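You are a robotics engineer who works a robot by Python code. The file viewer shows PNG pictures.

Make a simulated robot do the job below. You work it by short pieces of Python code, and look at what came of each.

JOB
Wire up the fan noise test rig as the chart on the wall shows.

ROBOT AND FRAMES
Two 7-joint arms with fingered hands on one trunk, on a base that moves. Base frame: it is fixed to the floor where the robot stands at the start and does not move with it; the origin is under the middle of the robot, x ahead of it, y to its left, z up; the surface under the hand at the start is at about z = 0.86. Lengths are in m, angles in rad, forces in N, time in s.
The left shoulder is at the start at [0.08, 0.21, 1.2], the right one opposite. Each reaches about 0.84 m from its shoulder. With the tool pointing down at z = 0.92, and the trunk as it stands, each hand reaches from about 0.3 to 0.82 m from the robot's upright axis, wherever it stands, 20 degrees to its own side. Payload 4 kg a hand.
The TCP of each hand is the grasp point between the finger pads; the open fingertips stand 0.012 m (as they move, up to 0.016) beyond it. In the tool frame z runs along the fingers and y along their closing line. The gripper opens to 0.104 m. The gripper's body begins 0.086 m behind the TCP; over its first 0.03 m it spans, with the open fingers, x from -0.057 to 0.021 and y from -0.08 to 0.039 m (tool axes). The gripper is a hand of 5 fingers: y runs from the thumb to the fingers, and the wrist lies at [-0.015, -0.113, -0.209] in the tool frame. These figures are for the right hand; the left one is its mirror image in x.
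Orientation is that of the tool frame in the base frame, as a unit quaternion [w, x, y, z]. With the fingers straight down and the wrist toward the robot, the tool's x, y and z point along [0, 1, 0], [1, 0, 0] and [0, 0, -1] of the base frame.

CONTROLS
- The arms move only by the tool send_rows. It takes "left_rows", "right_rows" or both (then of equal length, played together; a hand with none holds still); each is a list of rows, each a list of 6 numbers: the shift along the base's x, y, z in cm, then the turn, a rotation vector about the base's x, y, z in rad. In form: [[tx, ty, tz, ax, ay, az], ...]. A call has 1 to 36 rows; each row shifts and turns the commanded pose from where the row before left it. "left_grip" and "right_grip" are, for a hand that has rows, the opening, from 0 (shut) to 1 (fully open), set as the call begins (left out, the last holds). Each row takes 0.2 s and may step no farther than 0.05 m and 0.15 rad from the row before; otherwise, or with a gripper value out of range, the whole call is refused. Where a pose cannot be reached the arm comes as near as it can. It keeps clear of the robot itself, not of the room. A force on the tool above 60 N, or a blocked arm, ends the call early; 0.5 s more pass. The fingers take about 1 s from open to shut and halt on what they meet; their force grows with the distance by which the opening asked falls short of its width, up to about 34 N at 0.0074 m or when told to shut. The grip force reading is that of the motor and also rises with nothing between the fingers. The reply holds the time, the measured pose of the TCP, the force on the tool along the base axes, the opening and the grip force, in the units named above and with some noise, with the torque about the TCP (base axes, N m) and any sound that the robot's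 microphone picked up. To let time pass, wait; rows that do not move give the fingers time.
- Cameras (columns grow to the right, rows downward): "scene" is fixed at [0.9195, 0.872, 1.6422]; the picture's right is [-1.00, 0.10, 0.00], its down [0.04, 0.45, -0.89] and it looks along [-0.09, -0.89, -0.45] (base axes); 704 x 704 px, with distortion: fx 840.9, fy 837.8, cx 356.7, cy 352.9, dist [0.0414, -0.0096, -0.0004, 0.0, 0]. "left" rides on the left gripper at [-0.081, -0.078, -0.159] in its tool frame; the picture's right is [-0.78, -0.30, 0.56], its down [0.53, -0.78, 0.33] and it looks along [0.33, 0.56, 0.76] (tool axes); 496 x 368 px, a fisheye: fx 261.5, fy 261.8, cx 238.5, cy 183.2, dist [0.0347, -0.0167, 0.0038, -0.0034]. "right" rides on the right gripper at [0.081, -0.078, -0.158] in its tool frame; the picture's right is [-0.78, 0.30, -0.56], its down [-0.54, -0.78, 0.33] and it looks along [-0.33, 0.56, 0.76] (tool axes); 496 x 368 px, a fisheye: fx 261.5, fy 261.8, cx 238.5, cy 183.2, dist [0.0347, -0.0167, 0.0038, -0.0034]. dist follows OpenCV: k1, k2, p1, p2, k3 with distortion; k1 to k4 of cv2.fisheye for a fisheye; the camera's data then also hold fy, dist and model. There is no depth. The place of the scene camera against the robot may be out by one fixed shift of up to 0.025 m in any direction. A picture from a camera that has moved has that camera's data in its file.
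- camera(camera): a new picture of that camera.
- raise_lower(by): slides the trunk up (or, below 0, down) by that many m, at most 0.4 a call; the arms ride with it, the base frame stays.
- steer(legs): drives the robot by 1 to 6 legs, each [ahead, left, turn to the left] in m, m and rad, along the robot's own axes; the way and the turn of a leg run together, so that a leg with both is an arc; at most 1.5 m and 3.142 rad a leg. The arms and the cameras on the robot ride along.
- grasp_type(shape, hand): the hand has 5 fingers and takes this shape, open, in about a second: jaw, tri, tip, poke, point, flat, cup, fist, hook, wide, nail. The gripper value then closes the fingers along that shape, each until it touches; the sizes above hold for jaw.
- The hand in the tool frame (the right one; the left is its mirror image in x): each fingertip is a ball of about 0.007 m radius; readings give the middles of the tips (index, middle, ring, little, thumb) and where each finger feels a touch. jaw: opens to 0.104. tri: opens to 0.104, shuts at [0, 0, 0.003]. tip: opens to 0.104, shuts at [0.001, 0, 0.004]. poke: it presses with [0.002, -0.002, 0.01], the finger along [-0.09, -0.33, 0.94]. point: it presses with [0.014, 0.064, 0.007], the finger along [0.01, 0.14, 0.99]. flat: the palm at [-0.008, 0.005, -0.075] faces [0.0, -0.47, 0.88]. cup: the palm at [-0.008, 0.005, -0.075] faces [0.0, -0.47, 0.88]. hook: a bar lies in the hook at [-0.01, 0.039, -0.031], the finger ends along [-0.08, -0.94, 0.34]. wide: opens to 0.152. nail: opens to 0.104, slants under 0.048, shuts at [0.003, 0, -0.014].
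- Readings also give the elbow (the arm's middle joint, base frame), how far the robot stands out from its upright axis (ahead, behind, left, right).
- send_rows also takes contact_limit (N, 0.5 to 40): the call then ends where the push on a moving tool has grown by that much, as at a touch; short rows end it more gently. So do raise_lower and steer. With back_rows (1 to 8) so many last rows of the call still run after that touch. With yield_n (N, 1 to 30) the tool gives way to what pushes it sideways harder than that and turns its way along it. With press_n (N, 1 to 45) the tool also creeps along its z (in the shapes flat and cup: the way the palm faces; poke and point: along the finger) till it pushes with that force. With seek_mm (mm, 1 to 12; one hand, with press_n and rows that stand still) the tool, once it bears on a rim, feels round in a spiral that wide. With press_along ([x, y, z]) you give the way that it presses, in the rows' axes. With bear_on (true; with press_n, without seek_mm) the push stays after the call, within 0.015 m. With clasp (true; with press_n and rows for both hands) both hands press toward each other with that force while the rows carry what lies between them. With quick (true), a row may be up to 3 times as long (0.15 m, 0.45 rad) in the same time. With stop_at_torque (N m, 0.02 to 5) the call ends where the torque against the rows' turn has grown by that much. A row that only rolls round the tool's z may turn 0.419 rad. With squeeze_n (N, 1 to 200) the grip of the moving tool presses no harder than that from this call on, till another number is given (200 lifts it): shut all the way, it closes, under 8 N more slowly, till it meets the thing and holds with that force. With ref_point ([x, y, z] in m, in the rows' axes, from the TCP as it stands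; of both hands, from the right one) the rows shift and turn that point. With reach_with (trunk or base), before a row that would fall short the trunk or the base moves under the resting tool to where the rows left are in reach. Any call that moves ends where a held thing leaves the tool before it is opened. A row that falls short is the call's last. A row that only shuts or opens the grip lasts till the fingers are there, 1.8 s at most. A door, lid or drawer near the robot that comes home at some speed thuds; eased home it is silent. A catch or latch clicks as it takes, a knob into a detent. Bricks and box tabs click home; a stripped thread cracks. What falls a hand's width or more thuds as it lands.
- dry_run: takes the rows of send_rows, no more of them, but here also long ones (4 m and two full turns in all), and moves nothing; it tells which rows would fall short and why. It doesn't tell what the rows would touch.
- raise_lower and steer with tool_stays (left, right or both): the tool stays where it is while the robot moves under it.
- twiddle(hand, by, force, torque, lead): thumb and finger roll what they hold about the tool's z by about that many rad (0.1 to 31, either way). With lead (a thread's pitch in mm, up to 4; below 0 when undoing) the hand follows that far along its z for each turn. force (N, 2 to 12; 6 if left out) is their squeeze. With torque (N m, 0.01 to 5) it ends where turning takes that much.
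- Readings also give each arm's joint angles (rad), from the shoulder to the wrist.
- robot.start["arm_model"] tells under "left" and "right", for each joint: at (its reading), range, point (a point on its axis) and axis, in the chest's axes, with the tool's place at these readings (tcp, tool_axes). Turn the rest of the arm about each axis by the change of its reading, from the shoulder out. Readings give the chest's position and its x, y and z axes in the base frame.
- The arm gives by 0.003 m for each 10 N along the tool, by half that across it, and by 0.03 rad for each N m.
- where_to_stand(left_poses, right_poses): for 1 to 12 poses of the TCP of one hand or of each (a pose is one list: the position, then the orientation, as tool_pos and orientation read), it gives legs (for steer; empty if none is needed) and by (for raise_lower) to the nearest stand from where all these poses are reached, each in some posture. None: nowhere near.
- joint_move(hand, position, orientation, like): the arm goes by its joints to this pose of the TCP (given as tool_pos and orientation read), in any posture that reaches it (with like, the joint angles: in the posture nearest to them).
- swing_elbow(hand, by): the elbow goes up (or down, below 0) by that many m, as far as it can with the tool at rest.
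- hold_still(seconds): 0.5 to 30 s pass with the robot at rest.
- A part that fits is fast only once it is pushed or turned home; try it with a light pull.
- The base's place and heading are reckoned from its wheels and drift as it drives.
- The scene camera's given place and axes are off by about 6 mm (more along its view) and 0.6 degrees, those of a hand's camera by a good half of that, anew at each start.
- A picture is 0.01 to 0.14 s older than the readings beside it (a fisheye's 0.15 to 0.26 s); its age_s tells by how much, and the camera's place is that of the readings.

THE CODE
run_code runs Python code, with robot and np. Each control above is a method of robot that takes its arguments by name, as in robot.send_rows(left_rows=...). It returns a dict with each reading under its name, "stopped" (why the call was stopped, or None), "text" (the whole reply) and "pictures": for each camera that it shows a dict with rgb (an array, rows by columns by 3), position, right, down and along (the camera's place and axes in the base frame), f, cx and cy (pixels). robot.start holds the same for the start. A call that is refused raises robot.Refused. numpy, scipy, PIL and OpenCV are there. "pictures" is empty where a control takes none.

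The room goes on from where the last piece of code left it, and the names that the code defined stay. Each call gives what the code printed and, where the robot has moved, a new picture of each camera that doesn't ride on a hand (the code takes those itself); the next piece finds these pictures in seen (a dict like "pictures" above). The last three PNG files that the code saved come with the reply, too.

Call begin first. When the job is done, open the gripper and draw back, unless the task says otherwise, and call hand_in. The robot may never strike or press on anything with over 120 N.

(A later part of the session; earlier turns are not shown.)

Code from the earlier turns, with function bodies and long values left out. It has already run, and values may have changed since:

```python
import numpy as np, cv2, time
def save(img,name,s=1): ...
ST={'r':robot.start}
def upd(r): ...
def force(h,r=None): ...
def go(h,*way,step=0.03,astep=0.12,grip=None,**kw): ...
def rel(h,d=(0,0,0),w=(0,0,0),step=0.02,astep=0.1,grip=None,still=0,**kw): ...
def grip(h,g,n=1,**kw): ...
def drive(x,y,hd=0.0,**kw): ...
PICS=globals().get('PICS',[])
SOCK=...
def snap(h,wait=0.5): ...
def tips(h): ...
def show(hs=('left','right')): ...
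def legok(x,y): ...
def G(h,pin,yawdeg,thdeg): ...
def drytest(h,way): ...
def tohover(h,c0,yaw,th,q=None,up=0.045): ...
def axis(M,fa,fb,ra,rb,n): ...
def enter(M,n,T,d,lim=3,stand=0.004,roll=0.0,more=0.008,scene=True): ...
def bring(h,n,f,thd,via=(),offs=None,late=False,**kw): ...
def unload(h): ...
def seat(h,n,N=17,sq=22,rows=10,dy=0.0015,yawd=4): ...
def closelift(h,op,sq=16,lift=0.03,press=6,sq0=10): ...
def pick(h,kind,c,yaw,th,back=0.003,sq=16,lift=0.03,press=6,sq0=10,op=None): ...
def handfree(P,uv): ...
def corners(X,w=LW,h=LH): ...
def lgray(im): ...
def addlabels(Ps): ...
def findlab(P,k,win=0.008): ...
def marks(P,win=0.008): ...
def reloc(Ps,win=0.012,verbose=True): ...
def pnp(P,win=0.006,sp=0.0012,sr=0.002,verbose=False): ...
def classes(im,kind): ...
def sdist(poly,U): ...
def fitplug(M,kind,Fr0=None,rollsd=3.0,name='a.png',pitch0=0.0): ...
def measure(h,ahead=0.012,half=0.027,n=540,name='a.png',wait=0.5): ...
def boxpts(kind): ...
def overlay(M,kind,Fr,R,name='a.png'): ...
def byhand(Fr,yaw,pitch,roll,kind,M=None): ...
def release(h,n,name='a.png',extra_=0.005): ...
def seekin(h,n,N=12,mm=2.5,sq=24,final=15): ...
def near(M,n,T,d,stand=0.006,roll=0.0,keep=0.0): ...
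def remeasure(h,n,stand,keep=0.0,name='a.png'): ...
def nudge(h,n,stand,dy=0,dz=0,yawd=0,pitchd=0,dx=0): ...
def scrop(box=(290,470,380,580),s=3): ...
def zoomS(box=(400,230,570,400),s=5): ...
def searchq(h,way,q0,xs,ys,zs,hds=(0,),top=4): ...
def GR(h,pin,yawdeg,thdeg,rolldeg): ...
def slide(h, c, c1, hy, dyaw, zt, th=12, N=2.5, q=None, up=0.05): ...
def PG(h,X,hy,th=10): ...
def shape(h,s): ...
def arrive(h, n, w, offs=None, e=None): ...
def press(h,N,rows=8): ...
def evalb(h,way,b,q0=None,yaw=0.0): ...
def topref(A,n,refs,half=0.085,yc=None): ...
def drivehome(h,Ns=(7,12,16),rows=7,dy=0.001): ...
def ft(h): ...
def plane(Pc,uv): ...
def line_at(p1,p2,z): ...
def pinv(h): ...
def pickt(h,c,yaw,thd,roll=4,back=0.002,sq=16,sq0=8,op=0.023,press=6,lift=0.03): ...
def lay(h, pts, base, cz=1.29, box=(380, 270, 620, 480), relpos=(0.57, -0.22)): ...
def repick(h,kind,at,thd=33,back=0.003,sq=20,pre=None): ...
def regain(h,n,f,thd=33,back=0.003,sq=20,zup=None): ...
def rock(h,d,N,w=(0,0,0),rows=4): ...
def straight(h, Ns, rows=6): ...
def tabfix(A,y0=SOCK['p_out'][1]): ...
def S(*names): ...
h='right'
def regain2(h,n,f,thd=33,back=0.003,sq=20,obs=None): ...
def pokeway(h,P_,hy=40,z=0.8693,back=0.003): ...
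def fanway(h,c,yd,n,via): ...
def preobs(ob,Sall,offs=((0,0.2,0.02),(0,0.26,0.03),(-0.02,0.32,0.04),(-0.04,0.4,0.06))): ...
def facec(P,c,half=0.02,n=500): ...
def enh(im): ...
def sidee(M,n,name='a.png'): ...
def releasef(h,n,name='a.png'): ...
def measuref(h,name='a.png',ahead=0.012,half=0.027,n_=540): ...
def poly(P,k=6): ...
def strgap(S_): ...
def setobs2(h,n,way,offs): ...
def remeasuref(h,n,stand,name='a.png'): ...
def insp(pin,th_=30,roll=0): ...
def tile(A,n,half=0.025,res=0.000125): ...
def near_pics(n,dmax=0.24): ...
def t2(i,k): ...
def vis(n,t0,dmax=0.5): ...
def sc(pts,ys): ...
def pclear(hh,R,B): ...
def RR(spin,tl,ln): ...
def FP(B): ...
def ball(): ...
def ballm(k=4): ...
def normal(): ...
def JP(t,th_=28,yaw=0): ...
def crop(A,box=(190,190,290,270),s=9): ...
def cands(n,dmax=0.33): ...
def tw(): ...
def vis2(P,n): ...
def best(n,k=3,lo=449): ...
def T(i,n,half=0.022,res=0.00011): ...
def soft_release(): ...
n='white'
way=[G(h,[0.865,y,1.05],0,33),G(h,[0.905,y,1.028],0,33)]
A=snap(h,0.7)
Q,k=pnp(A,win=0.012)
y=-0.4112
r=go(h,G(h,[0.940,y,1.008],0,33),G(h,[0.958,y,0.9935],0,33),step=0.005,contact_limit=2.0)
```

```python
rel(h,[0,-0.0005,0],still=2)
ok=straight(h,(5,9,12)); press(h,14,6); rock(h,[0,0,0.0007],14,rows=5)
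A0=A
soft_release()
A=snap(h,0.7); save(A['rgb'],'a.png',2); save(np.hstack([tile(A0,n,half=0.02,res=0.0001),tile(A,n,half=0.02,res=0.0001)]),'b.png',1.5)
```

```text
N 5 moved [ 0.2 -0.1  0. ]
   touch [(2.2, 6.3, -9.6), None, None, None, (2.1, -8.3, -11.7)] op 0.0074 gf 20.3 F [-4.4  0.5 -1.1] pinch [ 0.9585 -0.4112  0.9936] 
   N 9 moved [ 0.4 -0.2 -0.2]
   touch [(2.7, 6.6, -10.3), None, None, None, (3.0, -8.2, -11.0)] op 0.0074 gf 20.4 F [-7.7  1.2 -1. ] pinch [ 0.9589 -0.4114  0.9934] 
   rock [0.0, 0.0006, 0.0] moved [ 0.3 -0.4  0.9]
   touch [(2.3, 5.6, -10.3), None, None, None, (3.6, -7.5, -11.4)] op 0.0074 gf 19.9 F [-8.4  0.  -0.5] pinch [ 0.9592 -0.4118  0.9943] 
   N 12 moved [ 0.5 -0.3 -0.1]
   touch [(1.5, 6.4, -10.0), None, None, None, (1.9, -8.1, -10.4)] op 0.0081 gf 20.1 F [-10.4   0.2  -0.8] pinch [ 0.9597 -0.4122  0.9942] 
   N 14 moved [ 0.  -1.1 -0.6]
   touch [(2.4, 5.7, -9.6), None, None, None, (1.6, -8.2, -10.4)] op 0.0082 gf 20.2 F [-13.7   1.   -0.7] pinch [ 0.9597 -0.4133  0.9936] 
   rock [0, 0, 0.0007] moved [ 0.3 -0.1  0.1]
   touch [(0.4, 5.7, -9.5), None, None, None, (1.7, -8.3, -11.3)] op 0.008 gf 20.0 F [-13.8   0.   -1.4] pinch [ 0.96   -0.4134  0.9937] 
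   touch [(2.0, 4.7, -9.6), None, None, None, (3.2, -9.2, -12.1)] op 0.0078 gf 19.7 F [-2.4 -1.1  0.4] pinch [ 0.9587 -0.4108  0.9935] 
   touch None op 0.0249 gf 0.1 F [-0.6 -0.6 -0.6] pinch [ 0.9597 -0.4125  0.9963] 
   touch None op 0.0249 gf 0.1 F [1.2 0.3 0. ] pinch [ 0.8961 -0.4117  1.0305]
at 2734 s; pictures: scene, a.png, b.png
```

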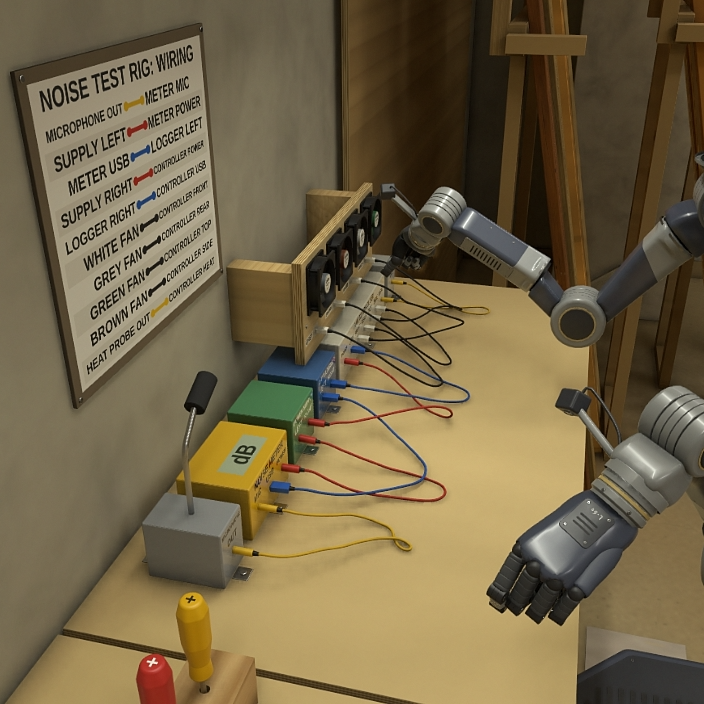

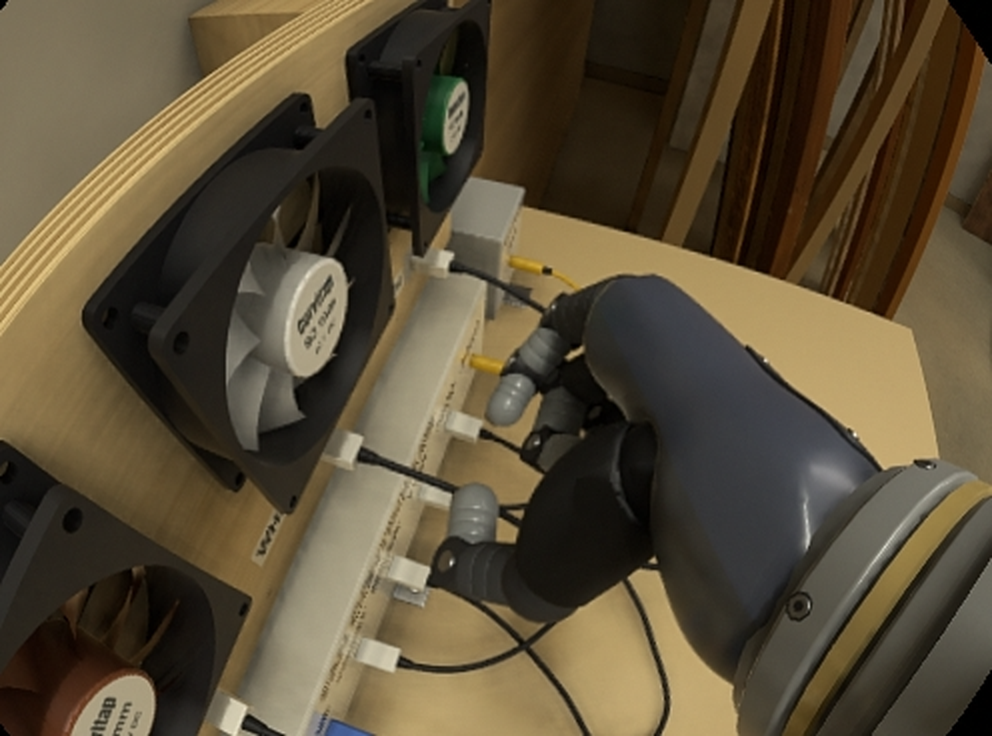

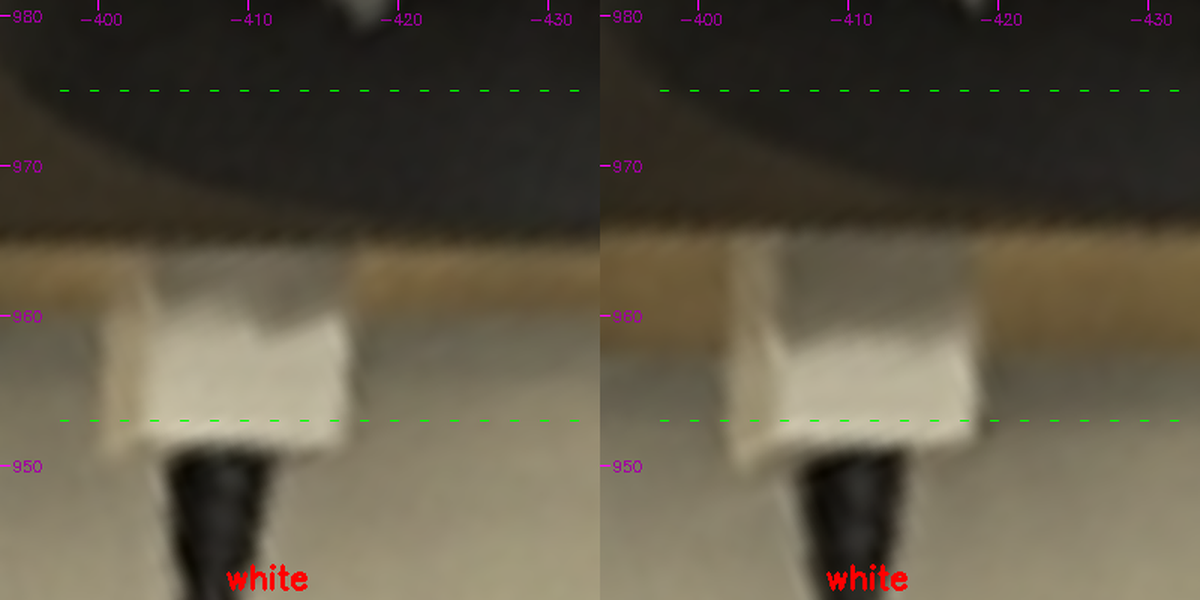

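```python
go(h,G(h,[0.86,-0.42,1.05],0,32),step=0.02)
V={}
for n in ('green','white','brown'):
    V[n]=insp([0.86,SOCK[n][1]-0.076,1.03])
go(h,G(h,[0.85,-0.37,1.06],0,30),step=0.02)
r=drive(0.2354,0.08)
V['grey']=insp([0.86,SOCK['grey'][1]-0.076,1.03])
ims=[tile(V[n],n,half=0.02,res=0.0001) for n in V if V[n] is not None]
save(np.hstack(ims),'a.png')
save(np.hstack([tile(V['green'],'c_side'),tile(V['white'],'c_top'),tile(V['white'],'c_rear'),tile(V['brown'],'c_front')]),'b.png')
save(np.hstack([tile(V['green'],'c_heat'),tile(V['grey'],'c_usb'),tile(V['grey'],'c_pow'),tile(V['grey'],'l_right')]),'c.png')
```

```text
[0.86, np.float64(-0.6094999999999999), 1.03] strand 0.072 clear 0.088 marks 1
[0.86, np.float64(-0.4895), 1.03] strand 0.061 clear 0.088 marks 2
[0.86, np.float64(-0.3695), 1.03] strand 0.063 clear 0.088 marks 3
[0.86, np.float64(-0.2495), 1.03] strand 0.067 clear 0.088 marks 5
at 2746 s; pictures: scene, a.png, b.png, c.png
```

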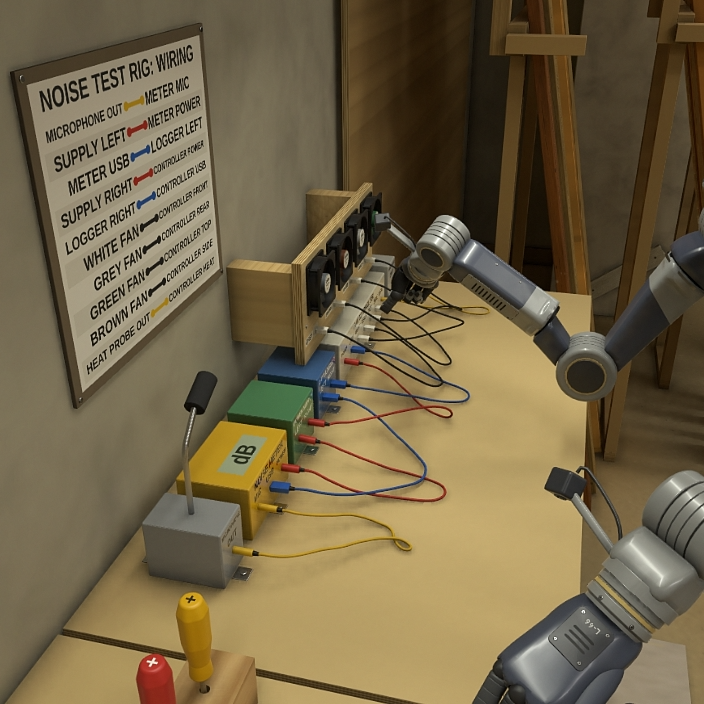

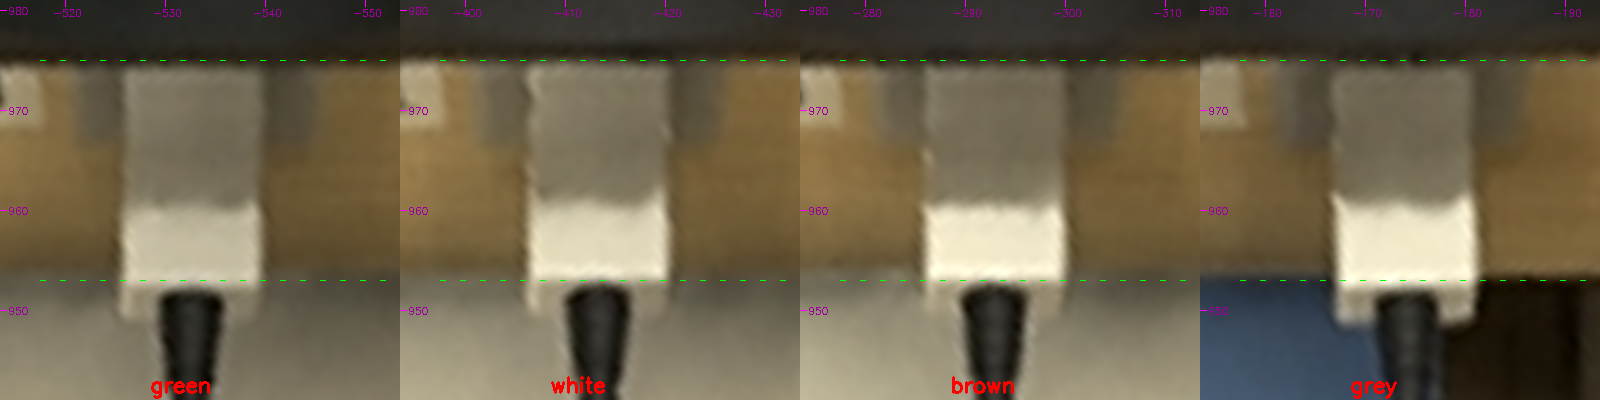

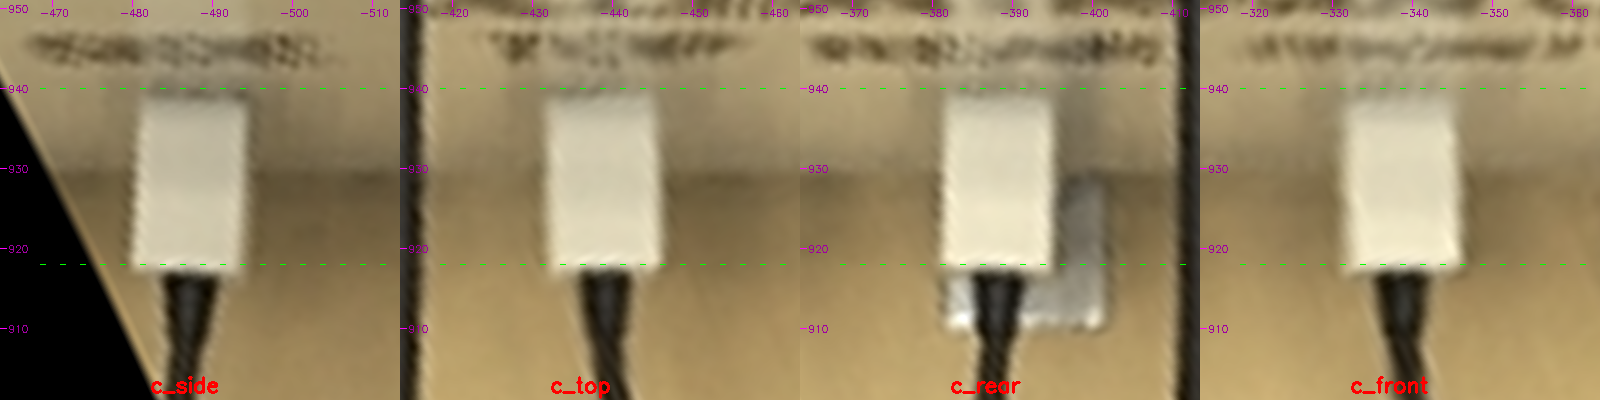

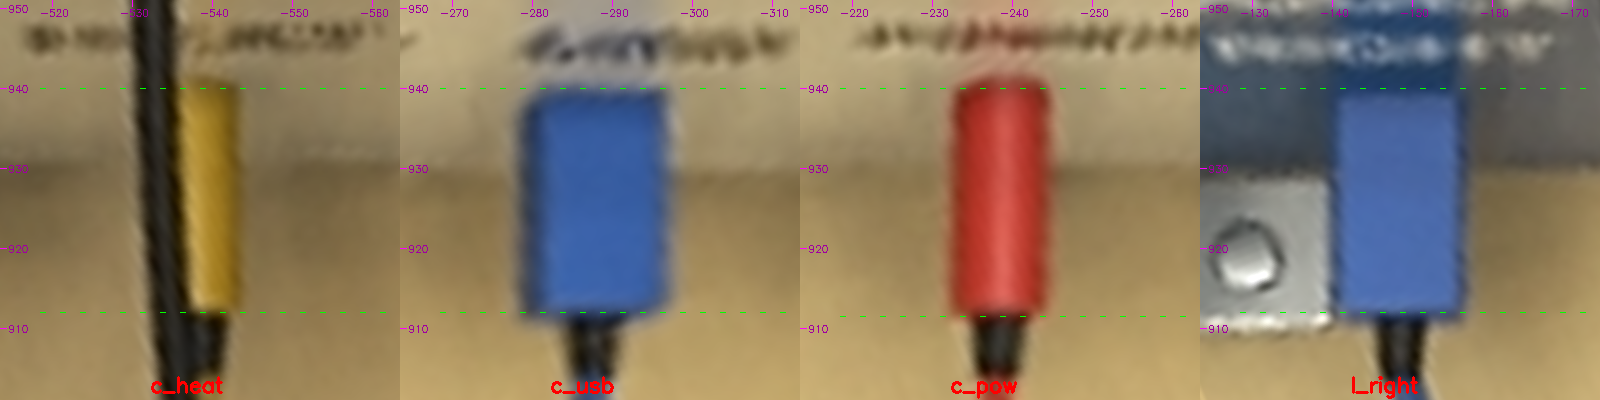

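```python
go(h,G(h,[0.78,-0.25,1.09],0,25),G(h,[0.66,-0.25,1.10],0,20),step=0.03)
show()
r=drive(0.03,0.05); show()
for hh in ('left','right'):
    shape(hh,'jaw'); grip(hh,1.0,n=2)
upd(robot.hold_still(seconds=3)); show(); print(ST['r'].get('heard'))
save(zoomS((130,170,530,600),3),'a.png')
```

```text
t 2748.3 base [0.2391 0.0837 0.0056] cz 1.2494
  left [0.5688 0.6149 1.0393] z [ 0.32 -0.01 -0.95] F [ 0.8 -0.1 -0.3] op 0.0215 q [ 1.56  0.44 -0.49  2.09  0.44 -1.61  0.27]
  right [ 0.661 -0.251  1.087] z [ 0.34 -0.   -0.94] F [ 0.1  0.3 -0.3] op 0.0249 q [-0.3   0.66  0.4   2.13 -1.   -2.02  0.83]
t 2750.5 base [ 0.0346  0.0468 -0.0014] cz 1.2496
  left [0.365  0.5787 1.04  ] z [ 0.32 -0.01 -0.95] F [-0.1  0.5  0.5] op 0.0215 q [ 1.56  0.44 -0.49  2.09  0.44 -1.61  0.27]
  right [ 0.4582 -0.2858  1.0853] z [ 0.34 -0.   -0.94] F [ 0.7 -0.2  1. ] op 0.0249 q [-0.3   0.66  0.39  2.13 -1.   -2.02  0.83]
t 2757.1 base [ 0.0346  0.0468 -0.0014] cz 1.2496
  left [0.3652 0.5789 1.04  ] z [ 0.32 -0.01 -0.95] F [0.  0.1 0.2] op 0.0983 q [ 1.56  0.44 -0.49  2.09  0.44 -1.61  0.27]
  right [ 0.4583 -0.2858  1.0853] z [ 0.34 -0.   -0.94] F [-0.1 -0.1  0.1] op 0.0968 q [-0.3   0.66  0.39  2.13 -1.   -2.02  0.83]
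None
at 2758 s; pictures: scene, a.png
```

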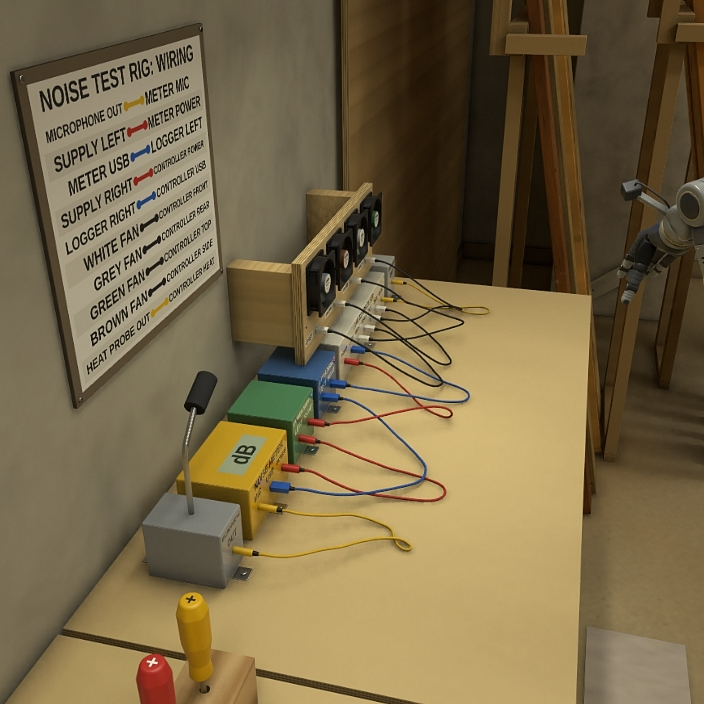

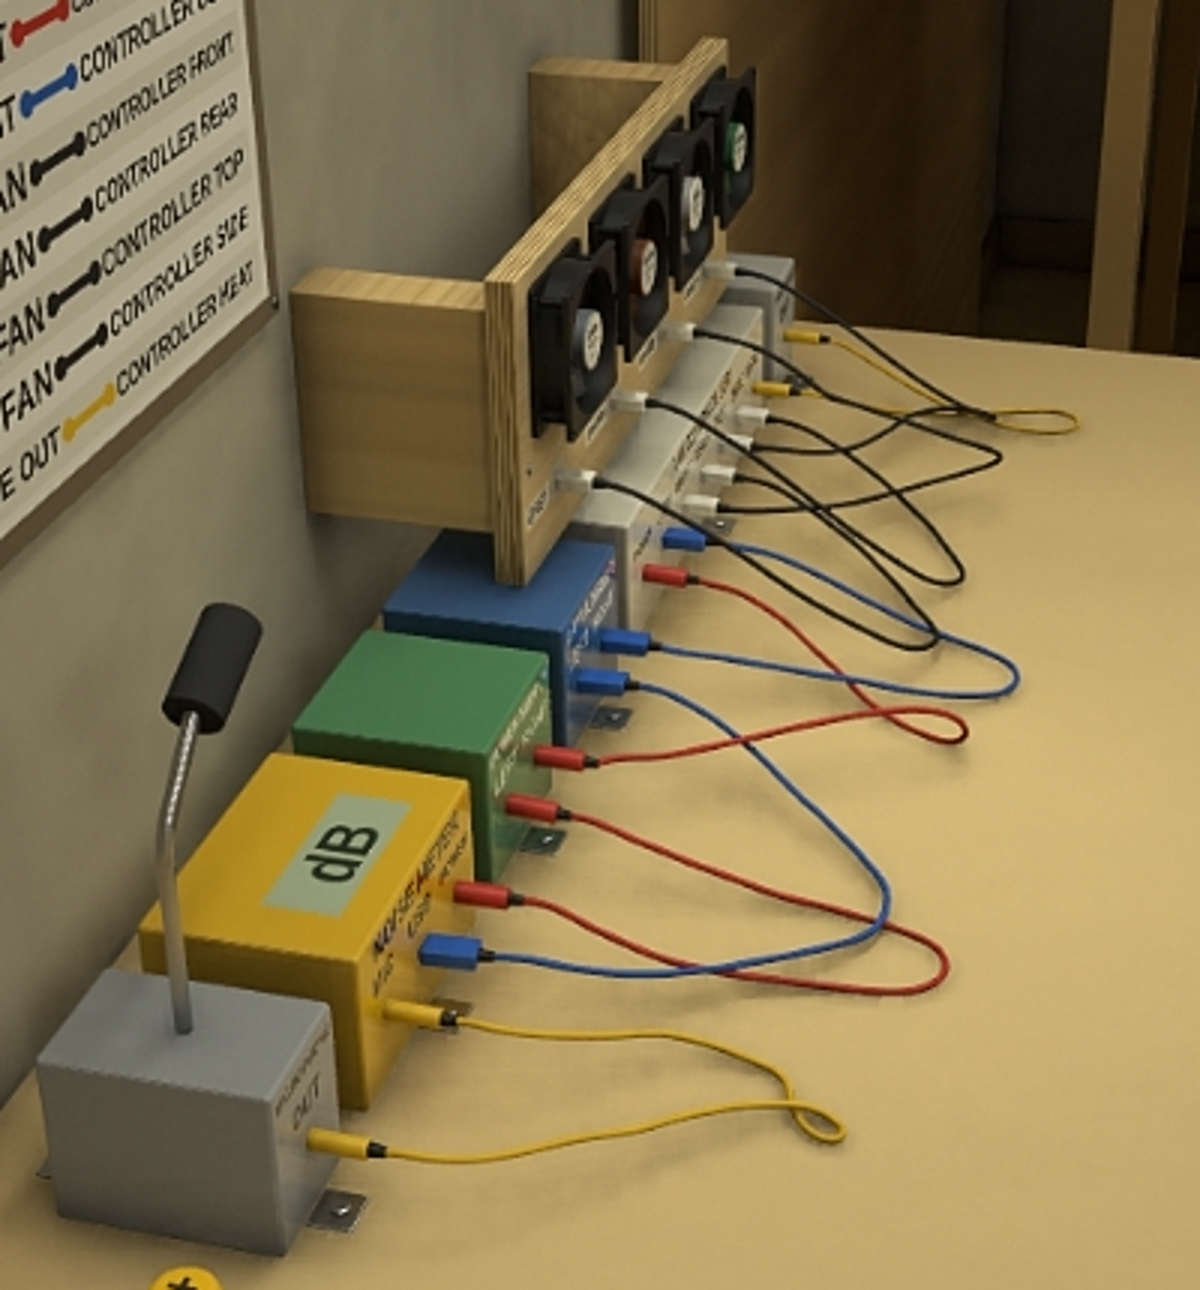

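Request:
hand_in()

```text
Handed in.
```

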